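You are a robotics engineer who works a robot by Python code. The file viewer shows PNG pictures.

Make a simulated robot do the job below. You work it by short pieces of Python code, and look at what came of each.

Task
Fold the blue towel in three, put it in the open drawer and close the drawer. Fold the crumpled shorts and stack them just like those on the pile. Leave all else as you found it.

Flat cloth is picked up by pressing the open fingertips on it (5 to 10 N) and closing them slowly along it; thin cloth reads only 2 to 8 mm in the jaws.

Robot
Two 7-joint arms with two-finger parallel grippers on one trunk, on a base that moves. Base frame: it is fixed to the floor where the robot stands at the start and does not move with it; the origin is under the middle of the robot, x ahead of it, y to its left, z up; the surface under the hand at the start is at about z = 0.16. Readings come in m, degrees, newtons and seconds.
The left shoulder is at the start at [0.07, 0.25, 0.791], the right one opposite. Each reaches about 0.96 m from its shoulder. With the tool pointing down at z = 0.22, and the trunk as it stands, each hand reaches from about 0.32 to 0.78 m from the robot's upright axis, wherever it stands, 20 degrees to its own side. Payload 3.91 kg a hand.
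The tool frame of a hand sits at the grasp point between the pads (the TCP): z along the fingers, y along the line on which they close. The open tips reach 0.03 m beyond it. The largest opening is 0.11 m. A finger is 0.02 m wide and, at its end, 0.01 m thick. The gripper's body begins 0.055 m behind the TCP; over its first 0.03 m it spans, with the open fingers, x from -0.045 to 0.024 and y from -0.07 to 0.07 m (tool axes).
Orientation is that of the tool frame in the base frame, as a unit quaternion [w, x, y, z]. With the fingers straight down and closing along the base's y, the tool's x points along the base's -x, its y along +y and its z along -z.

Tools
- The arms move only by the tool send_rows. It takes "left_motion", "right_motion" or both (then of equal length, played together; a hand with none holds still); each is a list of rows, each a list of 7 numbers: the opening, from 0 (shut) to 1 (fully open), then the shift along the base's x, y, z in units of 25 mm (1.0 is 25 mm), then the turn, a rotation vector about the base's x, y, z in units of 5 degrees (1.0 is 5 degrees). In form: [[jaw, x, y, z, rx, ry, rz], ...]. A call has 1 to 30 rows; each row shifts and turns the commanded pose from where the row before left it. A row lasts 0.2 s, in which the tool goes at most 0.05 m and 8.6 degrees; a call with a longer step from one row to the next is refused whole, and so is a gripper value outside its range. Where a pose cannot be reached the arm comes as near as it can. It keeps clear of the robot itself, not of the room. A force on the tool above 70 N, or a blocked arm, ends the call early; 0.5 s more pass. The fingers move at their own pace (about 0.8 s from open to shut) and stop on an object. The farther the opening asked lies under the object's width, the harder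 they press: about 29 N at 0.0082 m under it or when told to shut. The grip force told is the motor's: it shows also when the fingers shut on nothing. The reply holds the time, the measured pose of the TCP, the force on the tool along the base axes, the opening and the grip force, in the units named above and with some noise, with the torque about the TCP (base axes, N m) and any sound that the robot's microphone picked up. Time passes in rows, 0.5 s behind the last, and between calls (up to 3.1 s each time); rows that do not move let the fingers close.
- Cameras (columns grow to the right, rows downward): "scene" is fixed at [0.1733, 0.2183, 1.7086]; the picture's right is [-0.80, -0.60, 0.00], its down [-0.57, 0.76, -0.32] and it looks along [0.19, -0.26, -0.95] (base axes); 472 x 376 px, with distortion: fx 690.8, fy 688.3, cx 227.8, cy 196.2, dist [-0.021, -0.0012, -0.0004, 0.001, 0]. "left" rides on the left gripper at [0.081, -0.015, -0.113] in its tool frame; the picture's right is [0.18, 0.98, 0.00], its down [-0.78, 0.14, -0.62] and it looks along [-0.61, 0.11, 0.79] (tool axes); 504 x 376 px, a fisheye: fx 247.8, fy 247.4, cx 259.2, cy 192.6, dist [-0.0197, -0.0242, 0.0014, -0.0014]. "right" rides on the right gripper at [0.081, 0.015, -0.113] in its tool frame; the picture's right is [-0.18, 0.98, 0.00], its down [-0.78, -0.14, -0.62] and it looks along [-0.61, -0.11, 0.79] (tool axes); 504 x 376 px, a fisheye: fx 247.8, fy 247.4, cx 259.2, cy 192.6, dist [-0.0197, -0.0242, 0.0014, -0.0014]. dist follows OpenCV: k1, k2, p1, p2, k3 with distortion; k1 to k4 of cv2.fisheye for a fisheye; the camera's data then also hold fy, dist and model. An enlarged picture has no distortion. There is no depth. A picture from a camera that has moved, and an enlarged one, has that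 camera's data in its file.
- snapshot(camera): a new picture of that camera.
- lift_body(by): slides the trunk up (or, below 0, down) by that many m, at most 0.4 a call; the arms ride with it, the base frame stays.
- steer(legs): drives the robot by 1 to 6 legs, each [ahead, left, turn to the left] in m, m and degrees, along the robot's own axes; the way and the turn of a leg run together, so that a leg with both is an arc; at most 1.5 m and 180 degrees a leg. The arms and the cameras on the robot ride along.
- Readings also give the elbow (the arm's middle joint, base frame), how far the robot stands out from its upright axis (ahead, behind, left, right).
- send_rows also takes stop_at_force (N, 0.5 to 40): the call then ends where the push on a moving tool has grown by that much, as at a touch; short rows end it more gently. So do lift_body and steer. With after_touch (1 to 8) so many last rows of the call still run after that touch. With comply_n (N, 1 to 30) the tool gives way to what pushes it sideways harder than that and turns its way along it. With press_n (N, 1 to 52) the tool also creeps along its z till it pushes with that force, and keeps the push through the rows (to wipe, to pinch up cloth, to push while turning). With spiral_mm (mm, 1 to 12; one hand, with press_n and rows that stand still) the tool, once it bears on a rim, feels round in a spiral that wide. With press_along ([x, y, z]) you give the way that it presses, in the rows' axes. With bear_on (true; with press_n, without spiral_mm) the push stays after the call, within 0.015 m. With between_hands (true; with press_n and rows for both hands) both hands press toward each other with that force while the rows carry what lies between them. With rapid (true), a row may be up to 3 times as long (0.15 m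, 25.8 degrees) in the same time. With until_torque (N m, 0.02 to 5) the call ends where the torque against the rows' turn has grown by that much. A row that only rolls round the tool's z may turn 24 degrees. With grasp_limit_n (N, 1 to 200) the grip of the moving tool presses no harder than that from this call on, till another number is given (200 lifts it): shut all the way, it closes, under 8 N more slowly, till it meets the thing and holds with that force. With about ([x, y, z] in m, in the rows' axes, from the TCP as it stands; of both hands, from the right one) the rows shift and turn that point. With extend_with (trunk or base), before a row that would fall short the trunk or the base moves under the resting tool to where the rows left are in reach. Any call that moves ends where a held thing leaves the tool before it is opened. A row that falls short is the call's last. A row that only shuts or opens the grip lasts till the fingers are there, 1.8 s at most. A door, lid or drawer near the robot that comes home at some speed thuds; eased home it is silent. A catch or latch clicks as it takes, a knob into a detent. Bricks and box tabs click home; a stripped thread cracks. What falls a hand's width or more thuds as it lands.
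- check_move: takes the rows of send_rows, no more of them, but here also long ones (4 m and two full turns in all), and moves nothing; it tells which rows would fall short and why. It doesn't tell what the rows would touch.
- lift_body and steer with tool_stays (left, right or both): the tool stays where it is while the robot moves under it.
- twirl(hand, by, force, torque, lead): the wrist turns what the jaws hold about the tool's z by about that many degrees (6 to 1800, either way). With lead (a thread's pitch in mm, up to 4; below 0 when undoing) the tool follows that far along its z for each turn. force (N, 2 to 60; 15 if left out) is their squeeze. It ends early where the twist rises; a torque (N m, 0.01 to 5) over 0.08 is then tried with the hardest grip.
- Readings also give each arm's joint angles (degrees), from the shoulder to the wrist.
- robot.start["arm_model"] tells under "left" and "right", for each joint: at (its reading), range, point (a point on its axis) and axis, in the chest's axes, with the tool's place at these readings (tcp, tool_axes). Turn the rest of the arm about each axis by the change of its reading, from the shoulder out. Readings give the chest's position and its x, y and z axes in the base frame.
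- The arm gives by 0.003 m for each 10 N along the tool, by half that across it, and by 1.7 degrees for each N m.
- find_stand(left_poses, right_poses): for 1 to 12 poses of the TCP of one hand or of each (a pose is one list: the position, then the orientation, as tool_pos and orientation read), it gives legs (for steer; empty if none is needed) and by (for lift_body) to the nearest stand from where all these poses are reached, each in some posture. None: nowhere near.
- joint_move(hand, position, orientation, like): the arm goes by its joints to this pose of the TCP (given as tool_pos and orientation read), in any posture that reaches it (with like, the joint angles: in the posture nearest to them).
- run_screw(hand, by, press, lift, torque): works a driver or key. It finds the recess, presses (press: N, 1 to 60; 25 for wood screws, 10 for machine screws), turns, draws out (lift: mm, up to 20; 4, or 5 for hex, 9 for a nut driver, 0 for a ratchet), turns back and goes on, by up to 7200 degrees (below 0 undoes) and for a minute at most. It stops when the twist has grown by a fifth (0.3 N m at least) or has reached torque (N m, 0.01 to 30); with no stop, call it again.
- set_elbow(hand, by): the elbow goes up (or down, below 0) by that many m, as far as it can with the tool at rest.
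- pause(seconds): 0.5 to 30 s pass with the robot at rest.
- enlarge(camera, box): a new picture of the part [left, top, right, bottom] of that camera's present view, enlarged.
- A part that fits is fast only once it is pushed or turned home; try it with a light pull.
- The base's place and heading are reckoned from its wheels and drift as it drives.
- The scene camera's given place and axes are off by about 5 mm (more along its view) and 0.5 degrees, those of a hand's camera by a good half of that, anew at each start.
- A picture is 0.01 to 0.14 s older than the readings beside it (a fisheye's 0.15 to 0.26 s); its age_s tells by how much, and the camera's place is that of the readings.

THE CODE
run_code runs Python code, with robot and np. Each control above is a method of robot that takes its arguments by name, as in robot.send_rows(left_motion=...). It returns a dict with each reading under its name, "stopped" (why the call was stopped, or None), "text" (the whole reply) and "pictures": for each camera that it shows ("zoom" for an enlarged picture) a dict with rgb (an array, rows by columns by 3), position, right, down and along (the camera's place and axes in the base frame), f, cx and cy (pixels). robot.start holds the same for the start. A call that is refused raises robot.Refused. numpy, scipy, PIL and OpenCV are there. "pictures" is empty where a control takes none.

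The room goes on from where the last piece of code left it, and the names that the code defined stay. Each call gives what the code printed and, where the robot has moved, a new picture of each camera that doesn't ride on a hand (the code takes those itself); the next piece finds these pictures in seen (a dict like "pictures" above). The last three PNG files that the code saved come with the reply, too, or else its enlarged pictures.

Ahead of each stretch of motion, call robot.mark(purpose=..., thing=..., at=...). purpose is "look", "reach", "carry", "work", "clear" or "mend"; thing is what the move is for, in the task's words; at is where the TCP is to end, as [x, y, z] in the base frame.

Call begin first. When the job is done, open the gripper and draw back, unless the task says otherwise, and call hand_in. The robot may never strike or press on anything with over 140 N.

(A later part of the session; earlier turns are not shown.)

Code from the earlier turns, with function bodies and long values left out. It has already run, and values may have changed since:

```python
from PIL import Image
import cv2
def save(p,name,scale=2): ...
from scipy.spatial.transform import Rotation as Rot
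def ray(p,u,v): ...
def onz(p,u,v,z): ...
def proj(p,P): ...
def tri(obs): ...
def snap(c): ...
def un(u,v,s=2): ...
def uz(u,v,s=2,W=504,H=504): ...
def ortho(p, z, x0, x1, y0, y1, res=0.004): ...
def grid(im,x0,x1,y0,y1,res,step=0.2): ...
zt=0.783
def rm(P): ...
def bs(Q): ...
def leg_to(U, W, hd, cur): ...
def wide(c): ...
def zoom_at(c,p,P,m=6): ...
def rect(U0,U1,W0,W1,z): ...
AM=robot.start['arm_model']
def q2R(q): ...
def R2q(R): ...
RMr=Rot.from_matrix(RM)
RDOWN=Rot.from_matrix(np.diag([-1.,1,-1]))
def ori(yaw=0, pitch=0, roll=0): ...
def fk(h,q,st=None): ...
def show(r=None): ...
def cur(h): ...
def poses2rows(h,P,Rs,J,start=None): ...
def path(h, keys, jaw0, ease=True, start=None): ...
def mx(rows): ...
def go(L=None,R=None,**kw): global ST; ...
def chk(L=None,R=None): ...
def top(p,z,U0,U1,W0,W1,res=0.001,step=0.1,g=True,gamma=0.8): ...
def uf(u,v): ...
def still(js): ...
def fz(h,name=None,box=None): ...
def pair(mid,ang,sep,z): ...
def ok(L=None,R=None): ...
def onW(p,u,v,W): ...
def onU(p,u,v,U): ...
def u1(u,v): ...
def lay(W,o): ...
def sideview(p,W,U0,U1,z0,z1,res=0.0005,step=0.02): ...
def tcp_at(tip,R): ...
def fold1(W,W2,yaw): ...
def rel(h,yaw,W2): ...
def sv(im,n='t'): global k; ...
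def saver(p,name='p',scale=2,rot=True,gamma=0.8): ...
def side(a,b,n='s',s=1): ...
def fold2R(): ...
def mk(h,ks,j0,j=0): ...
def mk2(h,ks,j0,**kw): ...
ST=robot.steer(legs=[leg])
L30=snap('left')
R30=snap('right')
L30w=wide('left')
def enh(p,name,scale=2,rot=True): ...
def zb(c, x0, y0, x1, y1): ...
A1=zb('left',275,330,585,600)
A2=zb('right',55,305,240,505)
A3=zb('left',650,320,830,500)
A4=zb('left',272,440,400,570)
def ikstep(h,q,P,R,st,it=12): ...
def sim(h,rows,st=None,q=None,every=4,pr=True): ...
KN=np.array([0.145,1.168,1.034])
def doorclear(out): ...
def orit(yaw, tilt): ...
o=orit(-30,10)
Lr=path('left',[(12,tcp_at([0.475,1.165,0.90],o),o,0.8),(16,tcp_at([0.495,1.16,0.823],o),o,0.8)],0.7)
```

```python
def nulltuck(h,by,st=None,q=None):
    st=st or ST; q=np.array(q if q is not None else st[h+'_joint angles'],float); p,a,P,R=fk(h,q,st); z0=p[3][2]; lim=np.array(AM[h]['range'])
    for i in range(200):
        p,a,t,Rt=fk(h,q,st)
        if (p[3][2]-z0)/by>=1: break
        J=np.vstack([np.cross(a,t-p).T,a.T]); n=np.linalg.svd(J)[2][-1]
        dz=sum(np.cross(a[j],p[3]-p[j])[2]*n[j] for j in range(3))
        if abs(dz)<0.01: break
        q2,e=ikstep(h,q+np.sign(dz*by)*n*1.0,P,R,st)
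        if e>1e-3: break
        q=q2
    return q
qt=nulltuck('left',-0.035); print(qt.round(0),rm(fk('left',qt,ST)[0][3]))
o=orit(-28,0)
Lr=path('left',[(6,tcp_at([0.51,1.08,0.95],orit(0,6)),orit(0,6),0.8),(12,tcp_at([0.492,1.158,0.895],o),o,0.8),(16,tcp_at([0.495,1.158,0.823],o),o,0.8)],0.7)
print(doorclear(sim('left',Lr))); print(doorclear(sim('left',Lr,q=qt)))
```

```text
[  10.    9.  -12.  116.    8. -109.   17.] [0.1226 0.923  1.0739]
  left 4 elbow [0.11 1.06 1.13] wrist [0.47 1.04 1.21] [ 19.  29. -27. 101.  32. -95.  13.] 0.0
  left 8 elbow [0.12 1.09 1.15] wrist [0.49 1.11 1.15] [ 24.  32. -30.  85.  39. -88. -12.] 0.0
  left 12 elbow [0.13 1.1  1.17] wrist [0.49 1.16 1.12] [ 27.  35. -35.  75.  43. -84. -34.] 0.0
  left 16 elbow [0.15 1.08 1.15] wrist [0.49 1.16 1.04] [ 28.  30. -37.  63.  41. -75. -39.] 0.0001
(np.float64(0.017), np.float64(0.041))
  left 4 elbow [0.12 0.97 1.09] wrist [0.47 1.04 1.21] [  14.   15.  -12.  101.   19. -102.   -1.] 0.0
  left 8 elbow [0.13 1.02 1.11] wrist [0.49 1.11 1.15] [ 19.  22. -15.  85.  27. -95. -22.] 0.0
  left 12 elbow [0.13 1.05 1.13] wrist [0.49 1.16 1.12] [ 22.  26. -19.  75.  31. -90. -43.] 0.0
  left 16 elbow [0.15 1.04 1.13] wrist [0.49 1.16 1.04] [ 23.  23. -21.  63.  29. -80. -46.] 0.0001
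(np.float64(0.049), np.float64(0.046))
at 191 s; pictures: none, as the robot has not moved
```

```python
robot.mark(purpose="reach",thing="crumpled shorts",at=list(bs([0.495,1.158,0.853])))
ST=robot.set_elbow(hand='left',by=-0.035); show()
Lr=path('left',[(6,tcp_at([0.51,1.08,0.95],orit(0,6)),orit(0,6),0.8),(12,tcp_at([0.492,1.158,0.895],o),o,0.8)],0.7)
go(L=Lr[:7])
def nowclear(): return doorclear([rm(fk('left',ST['left_joint angles'],ST)[0])])
print(nowclear(), doorclear(sim('left',Lr[7:])))
if min(doorclear(sim('left',Lr[7:],pr=False)))>0.025:
    go(L=Lr[7:]); print(nowclear())
    L31=snap('left'); saver(L31,'left'); B1=zb('left',280,280,720,620); enh(B1,'a')
```

```text
t 191.9 stopped None base [0.1041 0.578 ] 24.8 chest z 1.4605
  left pos [0.4852 0.9855 1.0791] z [ 0.24  0.11 -0.97] x [-0.87 -0.43 -0.26] F [-0.2 -0.1  0.3] open 0.0766 grip 0.0 elbow [0.12 0.94 1.08] q [10.9, 11.5, -14.5, 116.2, 10.6, -108.7, 20.6]
  right pos [0.5652 0.6572 1.1407] z [ 0.01  0.   -1.  ] x [-0.9  -0.44 -0.01] F [ 0.4 -0.4  0. ] open 0.0662 grip 0.1 elbow [0.67 0.35 1.52] q [101.2, 30.5, -124.7, 120.3, 82.9, -60.3, 87.5]
t 193.9 stopped None base [0.1041 0.578 ] 24.8 chest z 1.4607
  left pos [0.5047 1.0972 0.9679] z [ 0.09 -0.   -1.  ] x [-0.99  0.08 -0.09] F [-0.5 -0.1  0.3] open 0.0873 grip 0.1 elbow [0.12 1.02 1.11] q [18.2, 22.7, -16.7, 88.4, 27.7, -94.4, -14.5]
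  right pos [0.5648 0.6577 1.1406] z [ 0.01  0.   -1.  ] x [-0.9  -0.44 -0.01] F [ 0.4 -0.5 -0.1] open 0.0662 grip 0.1 elbow [0.67 0.35 1.52] q [101.2, 30.5, -124.7, 120.4, 82.8, -60.3, 87.6]
  > left joints allow a turn about the tool's z of: [180.0, -150.0]
  left 4 elbow [0.13 1.06 1.14] wrist [0.49 1.16 1.12] [ 22.  28. -21.  76.  33. -89. -37.] 0.0
  left 5 elbow [0.13 1.07 1.14] wrist [0.49 1.16 1.12] [ 23.  28. -22.  75.  34. -89. -41.] 0.0
(np.float64(0.086), np.float64(0.059)) (np.float64(0.04), np.float64(0.043))
t 195.9 stopped None base [0.1041 0.578 ] 24.8 chest z 1.4607
  left pos [0.491  1.1586 0.9245] z [ 0. -0. -1.] x [-0.89  0.46 -0.  ] F [-0.5 -0.4  0.4] open 0.0873 grip 0.1 elbow [0.13 1.06 1.14] q [23.0, 28.1, -22.5, 75.4, 33.4, -88.7, -40.5]
  right pos [0.5649 0.6582 1.1405] z [ 0.01  0.   -1.  ] x [-0.9  -0.44 -0.01] F [ 0.1 -0.4 -0.2] open 0.0662 grip 0.1 elbow [0.67 0.35 1.52] q [101.2, 30.5, -124.7, 120.4, 82.8, -60.3, 87.6]
  > left joints allow a turn about the tool's z of: [140.0, -250.0]
(np.float64(0.041), np.float64(0.042))
at 196 s; pictures: scene, left_057.png, a_058.png
```

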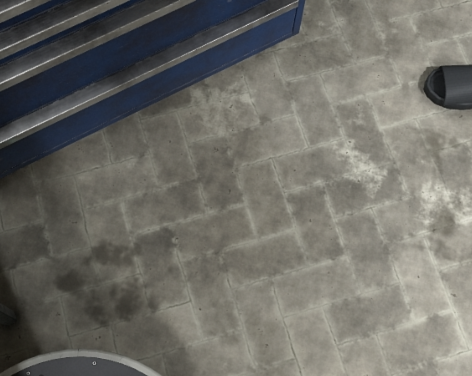

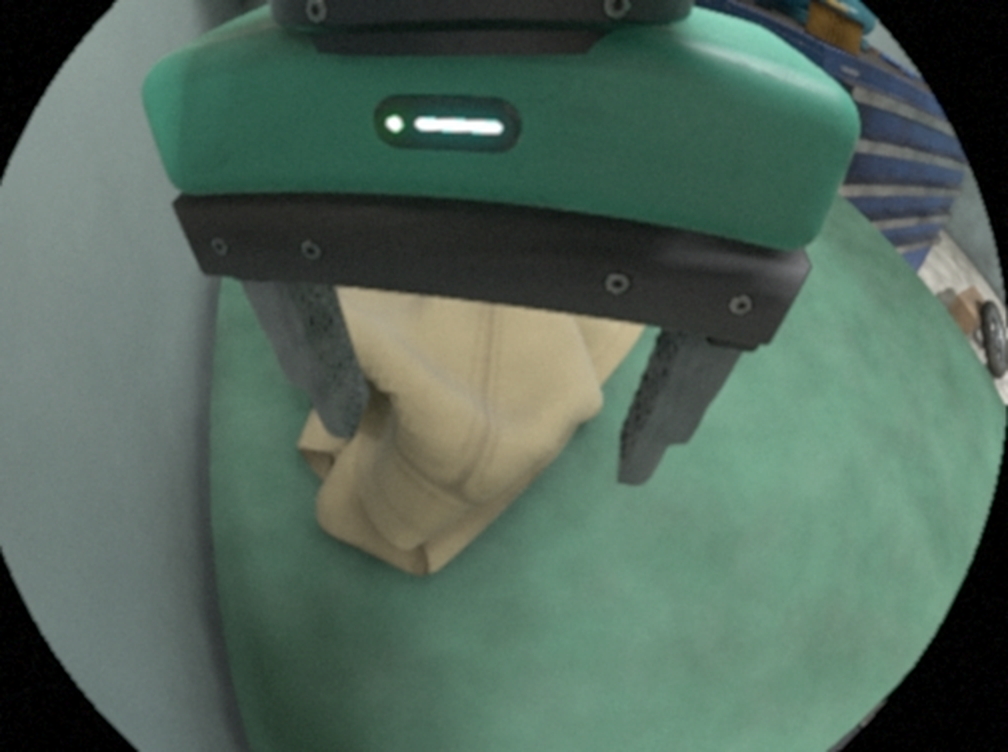

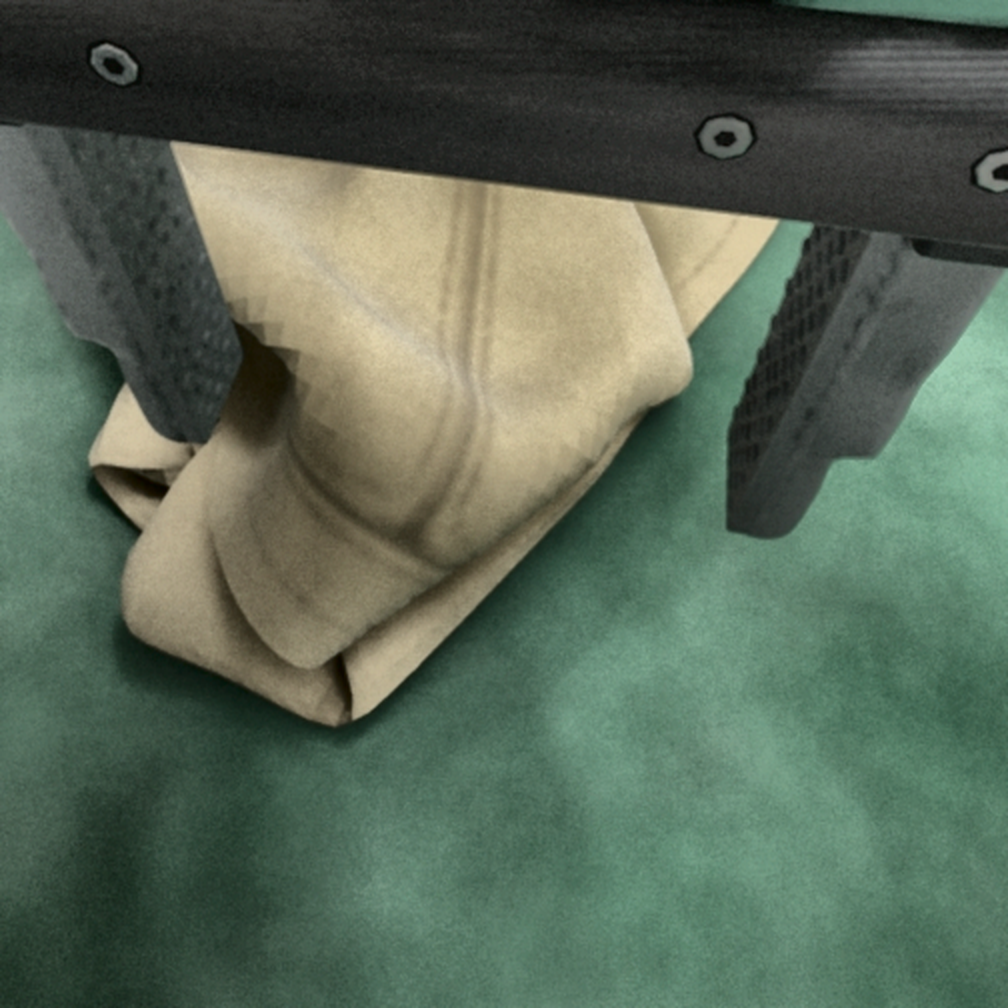

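```python
for n,obs in [('junction',[(B1,420,550),(A4,350,520),(A2,165,752)]),('tip',[(B1,305,668),(A4,172,598)]),('hem corner',[(B1,345,722),(A4,143,735)]),('left lobe',[(B1,125,620),(A4,150,350)]),('wall corner',[(B1,90,465),(A4,437,105)]),('band left',[(B1,295,455),(A4,385,275)])]:
    x,e=tri([(p,*uz(u,v)) for p,u,v in obs]); print(n,rm(x),e)
t=top(B1,0.843,0.44,0.60,1.08,1.26,res=0.0002,step=0.02); 
lab=cv2.cvtColor(t,cv2.COLOR_RGB2LAB); lab[...,0]=cv2.createCLAHE(2.5,(4,4)).apply(lab[...,0]); sv(cv2.cvtColor(lab,cv2.COLOR_LAB2RGB))
```

```text
junction [0.4969 1.168  0.8381] [0.0017, 0.0034, 0.0036]
tip [0.4915 1.2017 0.8005] [0.0012, 0.0012]
hem corner [0.48   1.1958 0.7886] [0.0009, 0.0009]
left lobe [0.5162 1.2431 0.7967] [0.0033, 0.0033]
wall corner [0.5687 1.2504 0.7945] [0.0008, 0.0008]
band left [0.5254 1.1912 0.8419] [0.0017, 0.0017]
at 196 s; pictures: t_059.png
```

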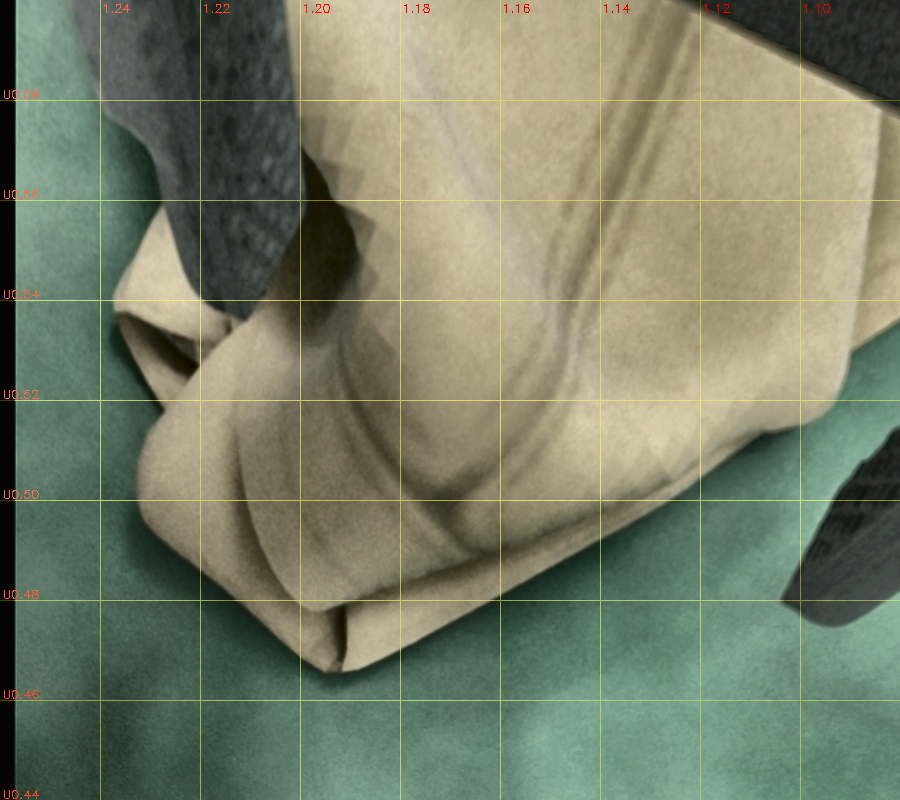

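```python
o=orit(-58,0)
Lr=path('left',[(5,tcp_at([0.506,1.176,0.868],o),o,0.68),(10,tcp_at([0.506,1.177,0.810],o),o,0.68)],0.8)
print(doorclear(sim('left',Lr)))
if ok(L=Lr):
    go(L=Lr); print(nowclear()); a=fz('left',box=[170,70,350,230])
    if abs(ST['left_ft_force'][2])<8:
        go(L=still([0.55,0.4,0.25,0.1,0,0]))
    side(a,fz('left',box=[170,70,350,230]))
```

```text
left 4 elbow [0.15 1.08 1.15] wrist [0.5  1.17 1.1 ] [ 27.  29. -29.  68.  37. -83. -65.] 0.0
  left 8 elbow [0.17 1.07 1.15] wrist [0.5  1.18 1.05] [ 29.  27. -31.  58.  37. -76. -74.] 0.0
  left 10 elbow [0.17 1.06 1.15] wrist [0.5  1.18 1.03] [ 29.  26. -31.  55.  37. -74. -75.] 0.0
(np.float64(0.03), np.float64(0.042))
L 10 (0.0154, 6.06)
every row is in reach
t 198.4 stopped None base [0.1041 0.578 ] 24.8 chest z 1.4607
  left pos [0.5059 1.1767 0.8409] z [ 0.  0. -1.] x [-0.53  0.85  0.  ] F [-0.5  0.3  1. ] open 0.0744 grip 0.1 elbow [0.17 1.06 1.15] q [29.0, 25.8, -31.5, 55.1, 36.9, -73.8, -74.8]
  right pos [0.5648 0.658  1.1406] z [ 0.01  0.   -1.  ] x [-0.9  -0.44 -0.01] F [ 0.5 -0.3 -0.2] open 0.0662 grip 0.1 elbow [0.67 0.35 1.52] q [101.2, 30.5, -124.7, 120.5, 82.8, -60.3, 87.7]
  > left joints allow a turn about the tool's z of: [100.0, -290.0]
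(np.float64(0.043), np.float64(0.052))
t 201.4 stopped None base [0.1041 0.578 ] 24.8 chest z 1.4607
  left pos [0.5065 1.1771 0.8404] z [ 0.  0. -1.] x [-0.53  0.85 -0.  ] F [0.1 0.1 0.8] open 0.0052 grip 28.4 elbow [0.17 1.06 1.15] q [29.1, 25.7, -31.5, 54.9, 36.8, -73.6, -74.8]
  right pos [0.5649 0.6581 1.1406] z [ 0.01  0.   -1.  ] x [-0.9  -0.44 -0.01] F [ 0.3 -0.4 -0.2] open 0.0662 grip 0.1 elbow [0.67 0.35 1.52] q [101.2, 30.5, -124.7, 120.5, 82.8, -60.3, 87.7]
  > left joints allow a turn about the tool's z of: [100.0, -290.0]
at 201 s; pictures: scene, s_060.png
```

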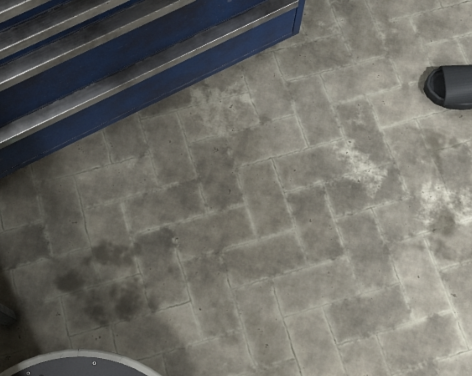

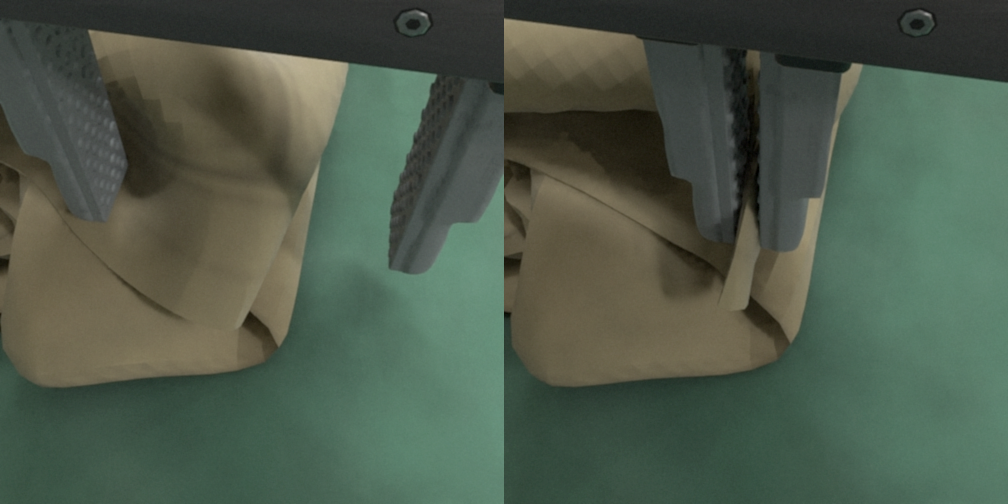

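```python
robot.mark(purpose="work",thing="crumpled shorts",at=list(bs([0.58,0.95,1.2])))
ks=[(4,(0.52,1.16,0.88),orit(-50,3)),(10,(0.55,1.06,1.03),orit(-22,18)),(18,(0.59,0.95,1.2),orit(0,42))]
Lr=path('left',[(n,tcp_at(t,o),o,0) for n,t,o in ks],0)
dc=doorclear(sim('left',Lr)); print(dc)
if min(dc)>0.025 and ok(L=Lr):
    go(L=Lr); print(nowclear())
    L32=snap('left'); R32=wide('right'); saver(L32,'left'); saver(R32,'right')
```

```text
left 4 elbow [0.16 1.07 1.15] wrist [0.51 1.17 1.1 ] [ 28.  28. -28.  68.  39. -83. -63.] 0.0
  left 8 elbow [0.13 1.06 1.14] wrist [0.49 1.12 1.2 ] [ 23.  27. -19.  89.  40. -91. -38.] 0.0
  left 12 elbow [0.14 1.03 1.12] wrist [0.47 1.05 1.28] [ 21.  21. -15. 107.  35. -96. -17.] 0.0
  left 16 elbow [0.18 0.99 1.11] wrist [0.45 0.97 1.36] [ 23.  14. -16. 119.  26. -99.  -1.] 0.0
  left 18 elbow [0.18 0.97 1.1 ] wrist [0.44 0.95 1.37] [ 22.  11. -17. 123.  20. -96.   4.] 0.0
(np.float64(0.038), np.float64(0.043))
L 18 (0.0335, 5.28)
every row is in reach
t 206.1 stopped None base [0.1041 0.578 ] 24.8 chest z 1.4597
  left pos [0.5695 0.9503 1.222 ] z [ 0.66 -0.01 -0.75] x [-0.75  0.   -0.66] F [-0.5 -0.4 -1.8] open 0.0052 grip 29.3 elbow [0.18 0.96 1.1 ] q [21.3, 10.3, -15.7, 122.9, 20.4, -97.3, 2.8]
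  right pos [0.5651 0.6575 1.1405] z [ 0.01  0.   -1.  ] x [-0.9  -0.44 -0.01] F [ 0.2 -0.5 -0.1] open 0.0662 grip 0.0 elbow [0.67 0.35 1.52] q [101.3, 30.5, -124.7, 120.5, 82.9, -60.4, 87.6]
  > left joints allow a turn about the tool's z of: [270.0, -50.0]
(np.float64(0.168), np.float64(0.114))
at 207 s; pictures: scene, left_061.png, right_062.png
```

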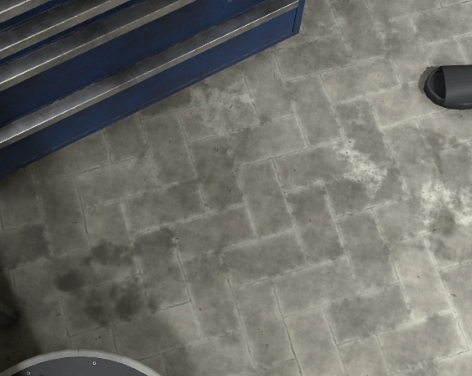

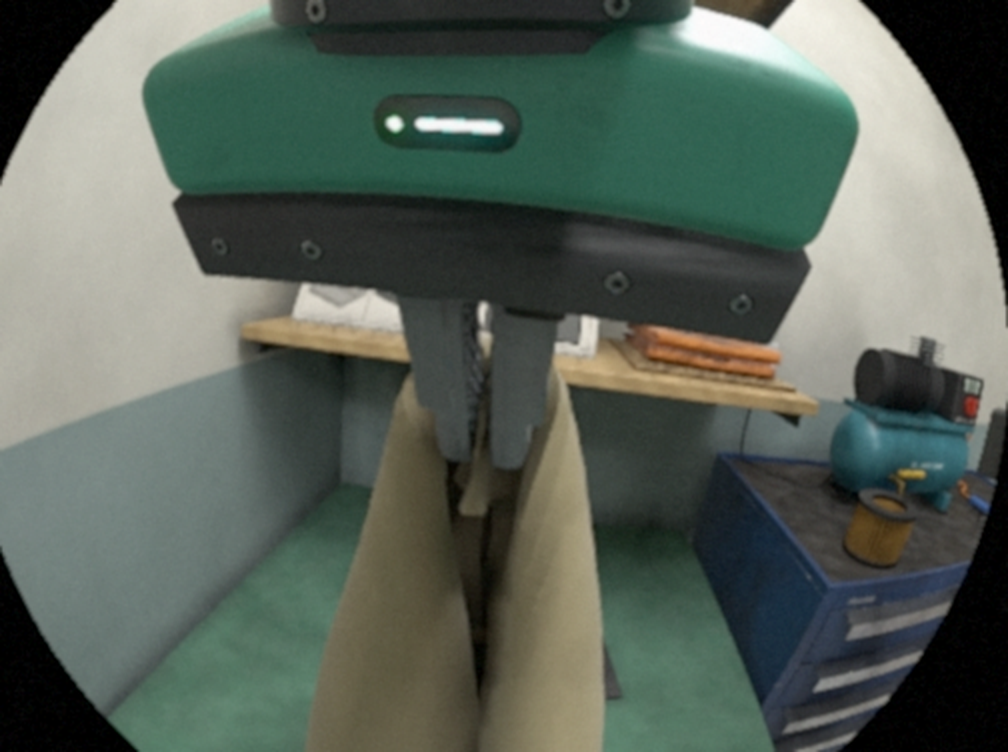

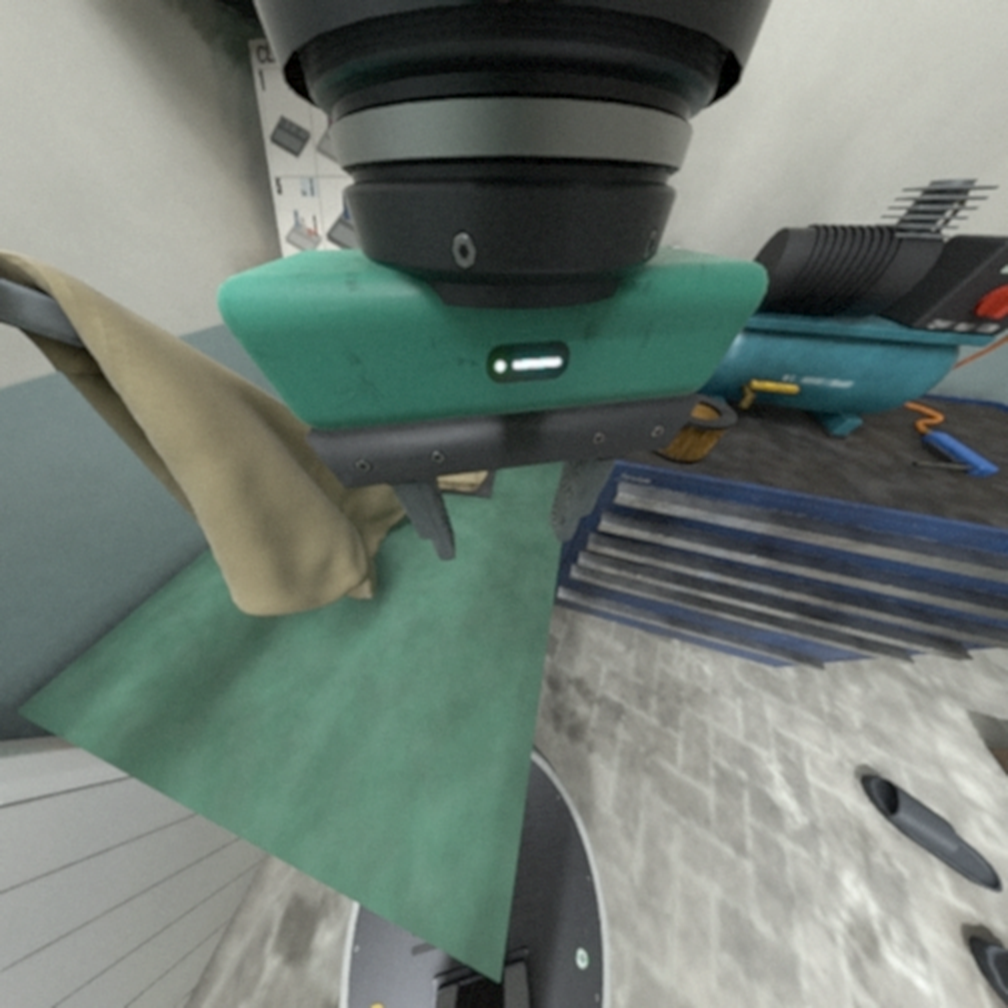

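```python
leg=leg_to(0.03,0.43,-24+22,ST['robot x, y, heading']); print(leg)
ST=robot.steer(legs=[leg]); show()
ks=[(8,(0.56,0.82,1.24),ori(25,-18,-5)),(16,(0.57,0.84,1.31),ori(62,-8,-20)),(24,(0.56,0.84,1.37),ori(90,-5,-45))]
Lr=path('left',[(n,tcp_at(t,o),o,0) for n,t,o in ks],0)
print(doorclear(sim('left',Lr)))
for name,kr in [('camera up',[(12,(0.50,0.52,1.16),ori(-35,0,30)),(24,(0.52,0.60,1.22),ori(-90,0,70))]),('camera down',[(12,(0.50,0.52,1.16),ori(55,0,30)),(24,(0.52,0.60,1.22),ori(90,0,70))])]:
    Rr=path('right',[(n,tcp_at(t,o),o,0.9) for n,t,o in kr],0.6)
    print(name); sim('right',Rr,every=6); chk(Lr,Rr)
```

```text
[-0.1268021351312342, -0.10642168908225978, -2.8]
t 211.9 stopped None base [0.0326 0.4305] 21.9 chest z 1.4599
  left pos [0.5122 0.7807 1.2222] z [ 0.67 -0.03 -0.75] x [-0.74  0.04 -0.67] F [-0.4 -0.4 -1.6] open 0.0052 grip 28.8 elbow [0.12 0.81 1.1 ] q [21.2, 10.4, -15.7, 123.0, 20.3, -96.9, 2.8]
  right pos [0.4939 0.4886 1.1405] z [ 0.01  0.   -1.  ] x [-0.92 -0.4  -0.01] F [ 0.  -0.5 -0.4] open 0.0662 grip 0.0 elbow [0.58 0.18 1.52] q [101.3, 30.5, -124.7, 120.4, 82.9, -60.3, 87.5]
  left 4 elbow [0.19 0.8  1.12] wrist [0.43 0.8  1.41] [  30.    5.  -13.  115.   19. -112.   14.] 0.0
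  left 8 elbow [0.23 0.89 1.2 ] wrist [0.49 0.84 1.45] [  44.   16.  -22.  104.   40. -115.   40.] 0.0148
  left 12 elbow [0.24 0.94 1.26] wrist [0.52 0.88 1.49] [  54.   23.  -29.   95.   59. -115.   66.] 0.0023
  left 16 elbow [0.25 0.96 1.29] wrist [0.54 0.91 1.52] [  60.   25.  -30.   88.   72. -115.   86.] 0.001
  left 20 elbow [0.25 0.97 1.31] wrist [0.54 0.96 1.54] [  63.   26.  -28.   82.   85. -115.  102.] 0.0005
  left 24 elbow [0.25 0.97 1.3 ] wrist [0.54 0.99 1.53] [  62.   26.  -23.   79.   94. -114.  118.] 0.0
(np.float64(0.158), np.float64(0.218))
camera up
  right 6 elbow [0.57 0.11 1.5 ] wrist [0.51 0.45 1.34] [  99.   41. -120.  123.   81.  -50.  110.] 0.0
  right 12 elbow [0.56 0.07 1.47] wrist [0.5  0.41 1.35] [  95.   48. -115.  128.   69.  -43.  143.] 0.0
  right 18 elbow [0.54 0.04 1.44] wrist [0.53 0.4  1.34] [  87.   52. -108.  124.   77.  -25.  156.] 0.0
  right 24 elbow [0.48 0.03 1.27] wrist [0.52 0.39 1.3 ] [ 45.  50. -64. 123.  67. -26. 172.] 0.0075
L 24 (0.0121, 5.49)
R 24 (0.0094, 5.59)
every row is in reach
camera down
  right 6 elbow [0.57 0.13 1.52] wrist [0.49 0.44 1.34] [ 102.   38. -125.  126.   72.  -49.   76.] 0.0
  right 12 elbow [0.56 0.08 1.51] wrist [0.5  0.41 1.35] [ 103.   45. -124.  128.   69.  -36.   57.] 0.0
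  right 18 elbow [0.55 0.06 1.47] wrist [0.5  0.4  1.34] [  95.   50. -118.  128.   44.  -23.   56.] 0.0
  right 24 elbow [0.54 0.04 1.4 ] wrist [0.52 0.39 1.3 ] [  77.   52. -103.  123.   21.   -8.   51.] 0.0
L 24 (0.0121, 5.49)
R 24 (0.0094, 4.39)
every row is in reach
at 213 s; pictures: scene
```

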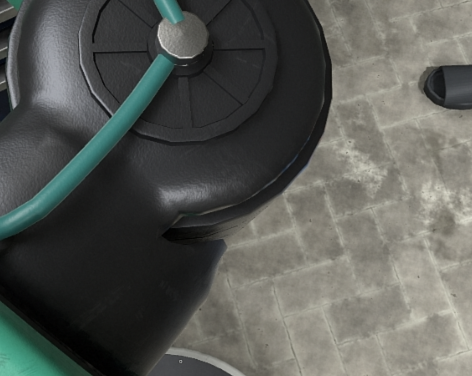

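```python
kr=[(12,(0.51,0.52,1.16),ori(55,0,28)),(24,(0.55,0.57,1.21),ori(90,0,55))]
Rr=path('right',[(n,tcp_at(t,o),o,0.9) for n,t,o in kr],0.6)
if ok(Lr,Rr):
    go(Lr,Rr); print(nowclear())
    L33=snap('left'); R33=snap('right'); R33w=wide('right'); saver(L33,'left'); saver(R33,'right'); enh(R33w,'w')
```

```text
L 24 (0.0121, 5.49)
R 24 (0.0078, 3.66)
every row is in reach
t 221.6 stopped None base [0.0328 0.4307] 21.9 chest z 1.4601
  left pos [0.5569 0.8614 1.3911] z [ 0.09 -0.7  -0.71] x [ 0.   -0.71  0.71] F [-0.8  0.2 -3.5] open 0.0052 grip 29.1 elbow [0.21 1.02 1.35] q [68.5, 36.0, -41.4, 79.8, 107.7, -101.2, 115.7]
  right pos [0.5499 0.5461 1.2277] z [ 0.    0.82 -0.57] x [-0.   -0.57 -0.82] F [ 0.2 -0.9  1.1] open 0.0992 grip 0.1 elbow [0.55 0.06 1.5 ] q [101.1, 49.4, -124.3, 121.9, 60.4, -9.9, 23.9]
  > left joints allow a turn about the tool's z of: [290.0, -60.0]
  > right joints allow a turn about the tool's z of: [170.0, -330.0]
(np.float64(0.113), np.float64(0.253))
at 223 s; pictures: scene, left_063.png, right_064.png, w_065.png
```

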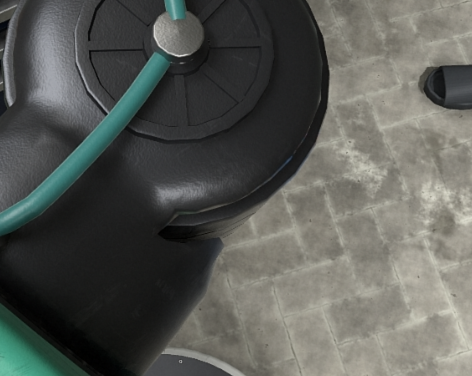

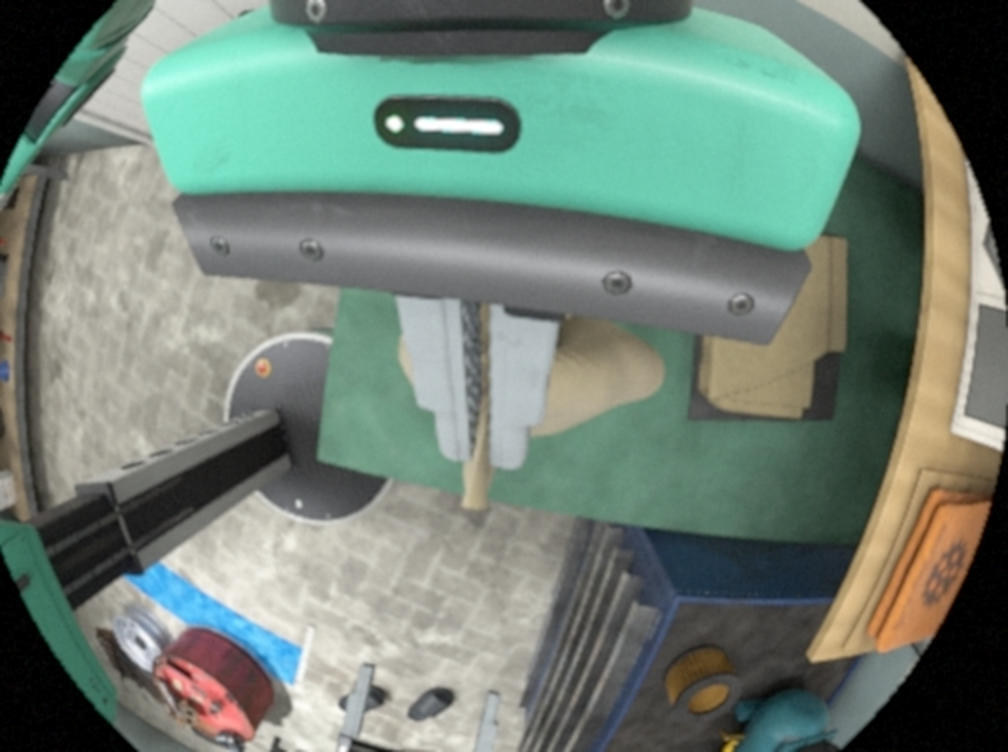

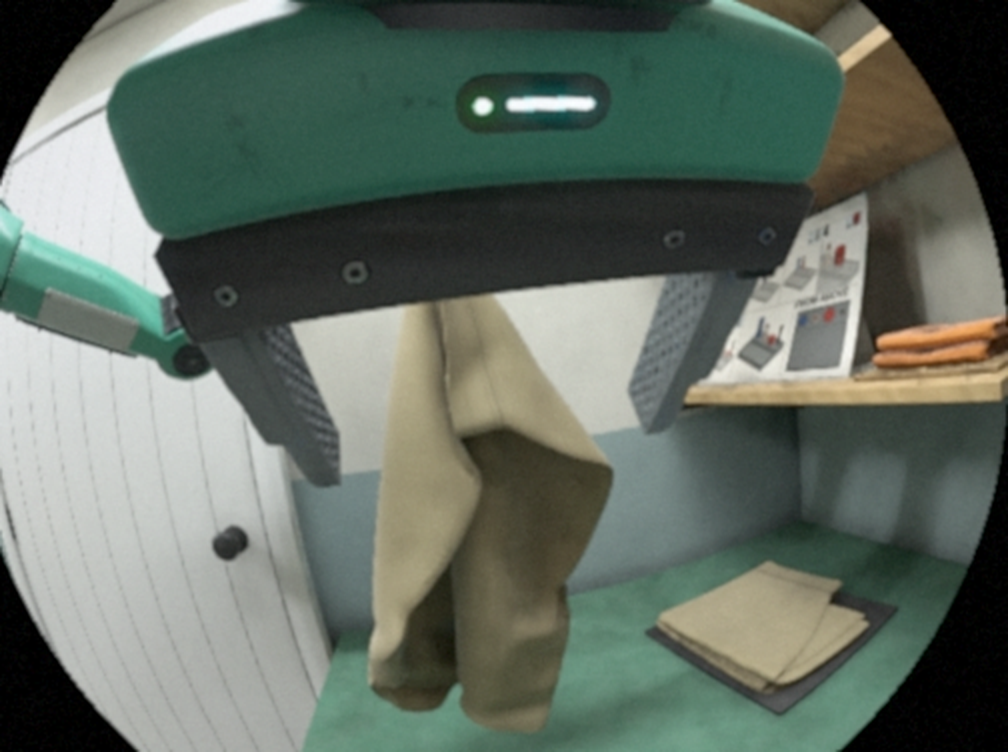

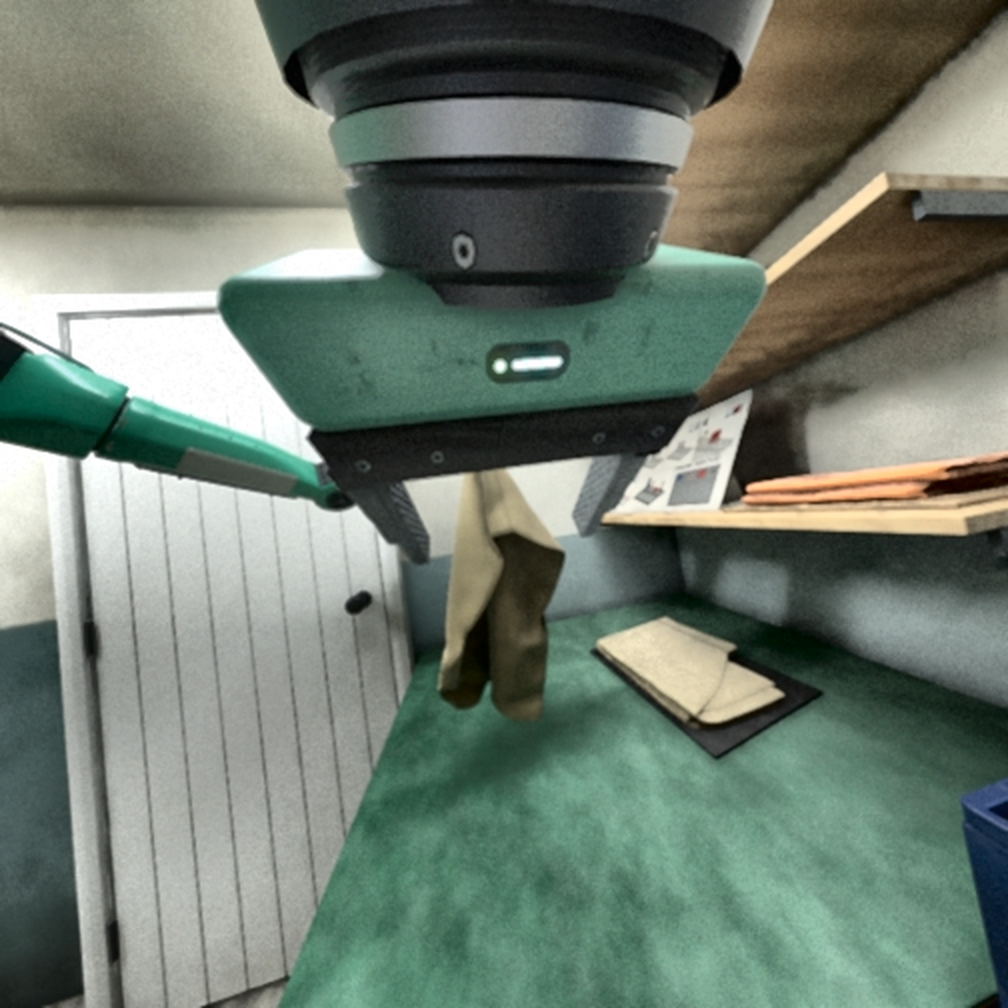

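```python
C1=zb('right',385,290,620,530); enh(C1,'a')
C2=zb('right',340,470,620,750); enh(C2,'b')
C3=zb('right',640,540,900,720); enh(C3,'c')
print(rm(R33['position']))
for W in (0.78,0.82,0.86):
    print(W,[onW(R33,*uf(*uv),W).round(3) for uv in ((478,480),(465,435),(505,427),(612,467),(530,730),(420,712))])
```

```text
[0.5343 0.406  1.2265]
0.78 [array([0.557, 0.78 , 1.157]), array([0.552, 0.78 , 1.193]), array([0.583, 0.78 , 1.195]), array([0.664, 0.78 , 1.148]), array([0.565, 0.78 , 0.903]), array([0.471, 0.78 , 0.948])]
0.82 [array([0.559, 0.82 , 1.15 ]), array([0.554, 0.82 , 1.19 ]), array([0.589, 0.82 , 1.191]), array([0.678, 0.82 , 1.139]), array([0.568, 0.82 , 0.868]), array([0.465, 0.82 , 0.918])]
0.86 [array([0.561, 0.86 , 1.143]), array([0.556, 0.86 , 1.186]), array([0.594, 0.86 , 1.188]), array([0.692, 0.86 , 1.131]), array([0.572, 0.86 , 0.834]), array([0.458, 0.86 , 0.889])]
at 226 s; pictures: a_066.png, b_067.png, c_068.png
```

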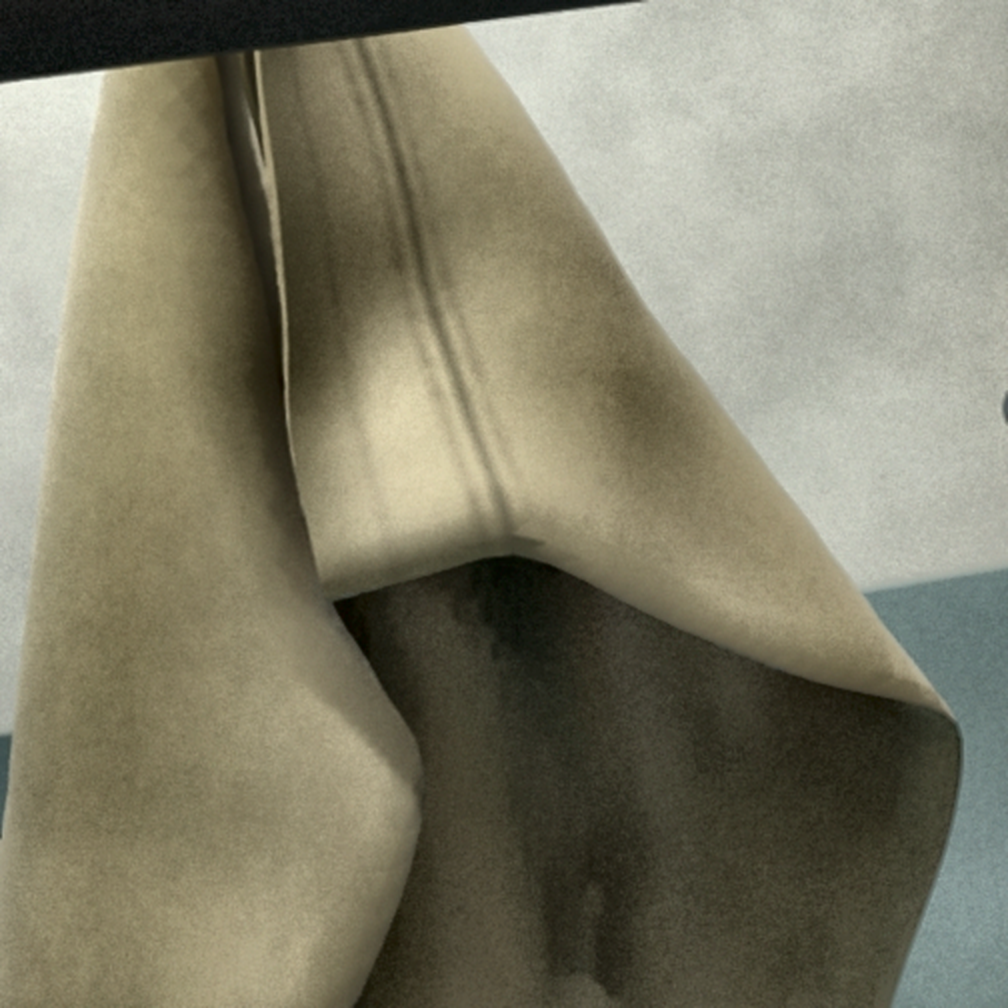

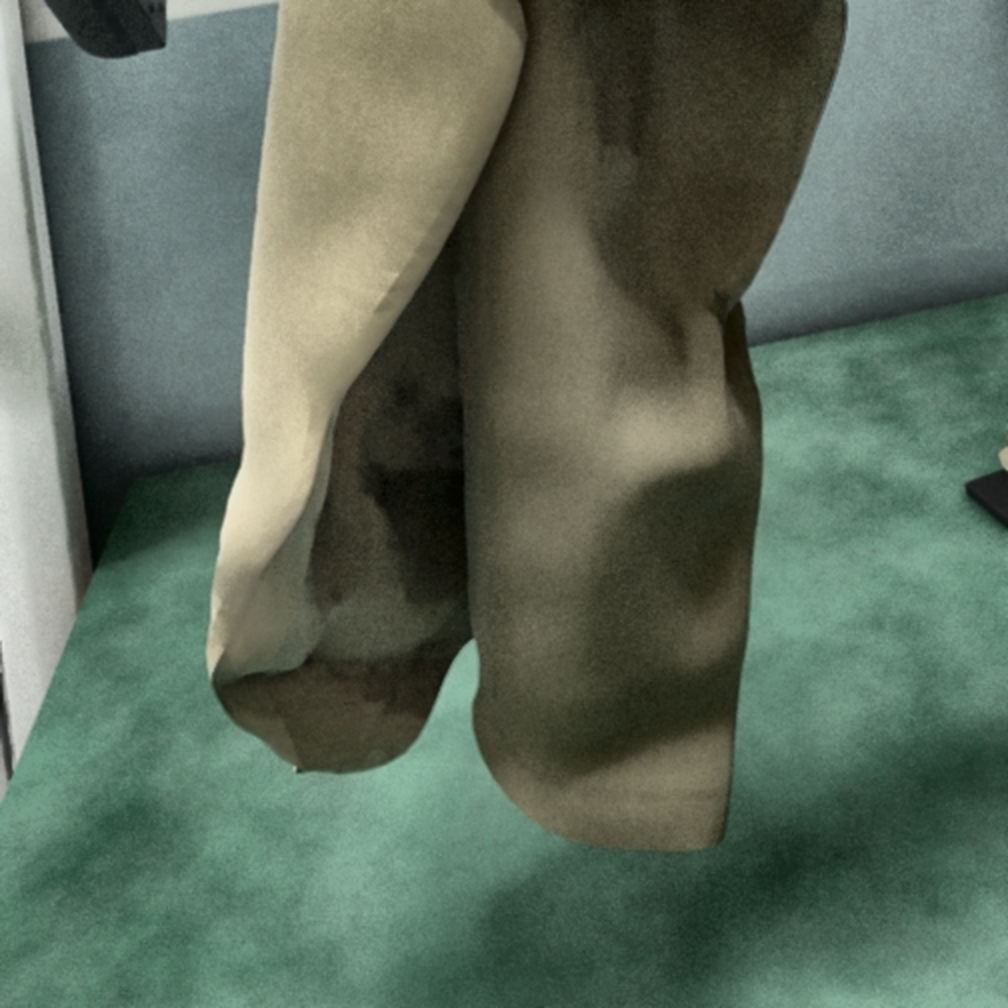

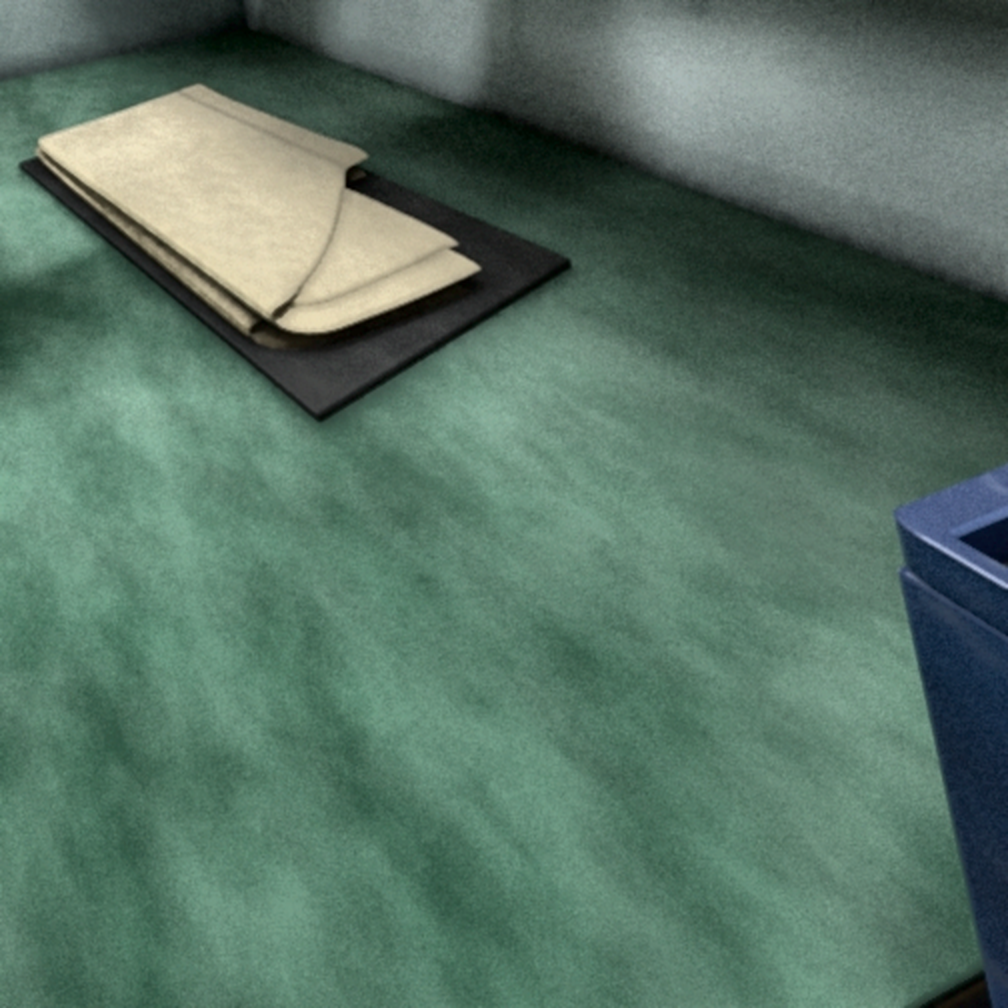

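```python
def plan(h,ks,j0): return path(h,[(n,tcp_at(t,o),o,j) for n,t,o,j in ks],j0)
for name,yaw in (('cam +U',180),('cam -U',0)):
    ks=[(7,(0.56,0.66,1.19),ori((90+yaw)/2,0,82),0.7),(14,(0.575,0.76,1.165),ori(yaw,0,110),0.55),(19,(0.575,0.86,1.20),ori(yaw,0,115),0.55),(30,(0.56,0.70,1.33),ori(90,0,70),0)]
    Rr=plan('right',ks,0.9); print(name); sim('right',Rr,every=3); chk(R=Rr)
```

```text
cam +U
  right 3 elbow [0.54 0.04 1.41] wrist [0.54 0.4  1.3 ] [  79.   52. -104.  120.   34.   -9.   20.] 0.0
  right 6 elbow [0.53 0.07 1.32] wrist [0.55 0.43 1.24] [ 61.  46. -89. 111.  15.  -1.  10.] 0.0
  right 9 elbow [0.49 0.1  1.22] wrist [0.56 0.47 1.18] [ 43.  37. -71. 102.   1.   7.  -7.] 0.0
  right 12 elbow [0.43 0.17 1.15] wrist [0.56 0.51 1.12] [ 31.  24. -57.  89. -10.  21. -26.] 0.0
  right 15 elbow [0.41 0.25 1.12] wrist [0.57 0.58 1.09] [ 30.  11. -51.  75. -15.  34. -41.] 0.0
  right 18 elbow [0.41 0.32 1.14] wrist [0.57 0.65 1.1 ] [ 34.   1. -50.  64. -15.  36. -44.] 0.0
  right 21 elbow [0.43 0.29 1.14] wrist [0.55 0.64 1.16] [ 36.   7. -54.  77. -10.  18. -28.] 0.0
  right 24 elbow [0.49 0.21 1.2 ] wrist [0.54 0.58 1.25] [ 45.  21. -64.  99.   6.  -7.  -5.] 0.0
  right 27 elbow [0.55 0.15 1.3 ] wrist [0.54 0.51 1.35] [ 60.  34. -72. 112.  32. -21.  10.] 0.0
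  right 30 elbow [0.57 0.12 1.39] wrist [0.56 0.49 1.41] [ 76.  39. -81. 114.  68. -24.  13.] 0.0
R 30 (0.0289, 8.95)
every row is in reach
cam -U
  right 3 elbow [0.55 0.06 1.45] wrist [0.56 0.4  1.3 ] [  90.   50. -117.  117.   66.    0.   31.] 0.0
  right 6 elbow [0.55 0.08 1.36] wrist [0.56 0.43 1.24] [  72.   45. -102.  110.   73.    7.   34.] 0.0
  right 9 elbow [0.57 0.14 1.35] wrist [0.57 0.47 1.18] [  72.   37. -109.  100.   70.   26.   56.] 0.0001
  right 12 elbow [0.57 0.2  1.32] wrist [0.58 0.51 1.12] [  68.   27. -111.   87.   68.   43.   78.] 0.0
  right 15 elbow [0.55 0.26 1.29] wrist [0.57 0.58 1.09] [  64.   18. -109.   75.   70.   52.   90.] 0.0
  right 18 elbow [0.54 0.33 1.28] wrist [0.57 0.65 1.1 ] [  65.    8. -107.   65.   70.   52.   93.] 0.0
  right 21 elbow [0.56 0.31 1.33] wrist [0.59 0.64 1.16] [  71.   12. -108.   72.   68.   44.   82.] 0.0
  right 24 elbow [0.59 0.24 1.4 ] wrist [0.6  0.58 1.25] [  81.   23. -109.   90.   65.   28.   63.] 0.0
  right 27 elbow [0.59 0.16 1.46] wrist [0.58 0.51 1.35] [  91.   34. -108.  105.   63.    9.   47.] 0.0
  right 30 elbow [0.58 0.13 1.48] wrist [0.56 0.49 1.41] [  94.   39. -103.  114.   54.  -11.   36.] 0.0
R 30 (0.0289, 8.95)
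every row is in reach
at 226 s; pictures: scene
```

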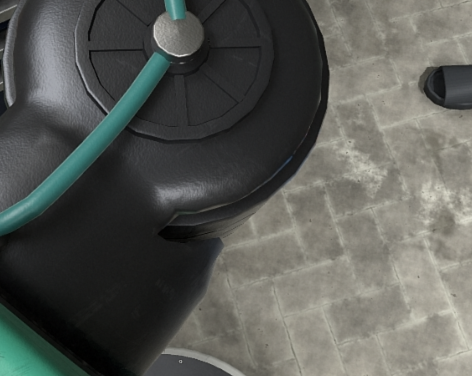

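```python
robot.mark(purpose="reach",thing="crumpled shorts",at=list(bs([0.575,0.83,1.19])))
Rr=plan('right',[(7,(0.56,0.65,1.19),ori(135,0,82),0.7),(14,(0.575,0.735,1.155),ori(180,0,110),0.55)],0.9)
if ok(R=Rr):
    go(R=Rr); R34=snap('right'); saver(R34,'right')
    P=bs(np.array([[0.52,0.84,1.12],[0.52,0.84,1.28],[0.66,0.84,1.12],[0.66,0.84,1.28]]))
    D1=zoom_at('right',R34,P); enh(D1,'a')
```

```text
R 14 (0.0192, 7.52)
every row is in reach
t 230.3 stopped None base [0.0328 0.4307] 21.9 chest z 1.4601
  left pos [0.5568 0.8624 1.3907] z [ 0.09 -0.7  -0.7 ] x [ 0.   -0.71  0.71] F [-0.5 -0.2 -3.4] open 0.0052 grip 29.5 elbow [0.21 1.02 1.35] q [68.5, 36.0, -41.4, 79.8, 107.7, -101.2, 115.7]
  right pos [0.5749 0.7062 1.1451] z [-0.    0.94  0.34] x [ 1. -0.  0.] F [-0.5 -3.2  0.5] open 0.0599 grip 0.0 elbow [0.41 0.2  1.13] q [28.0, 18.1, -52.0, 80.0, -11.3, 34.5, -42.9]
  > right joints allow a turn about the tool's z of: [260.0, -160.0]
at 230 s; pictures: scene, right_069.png, a_070.png
```

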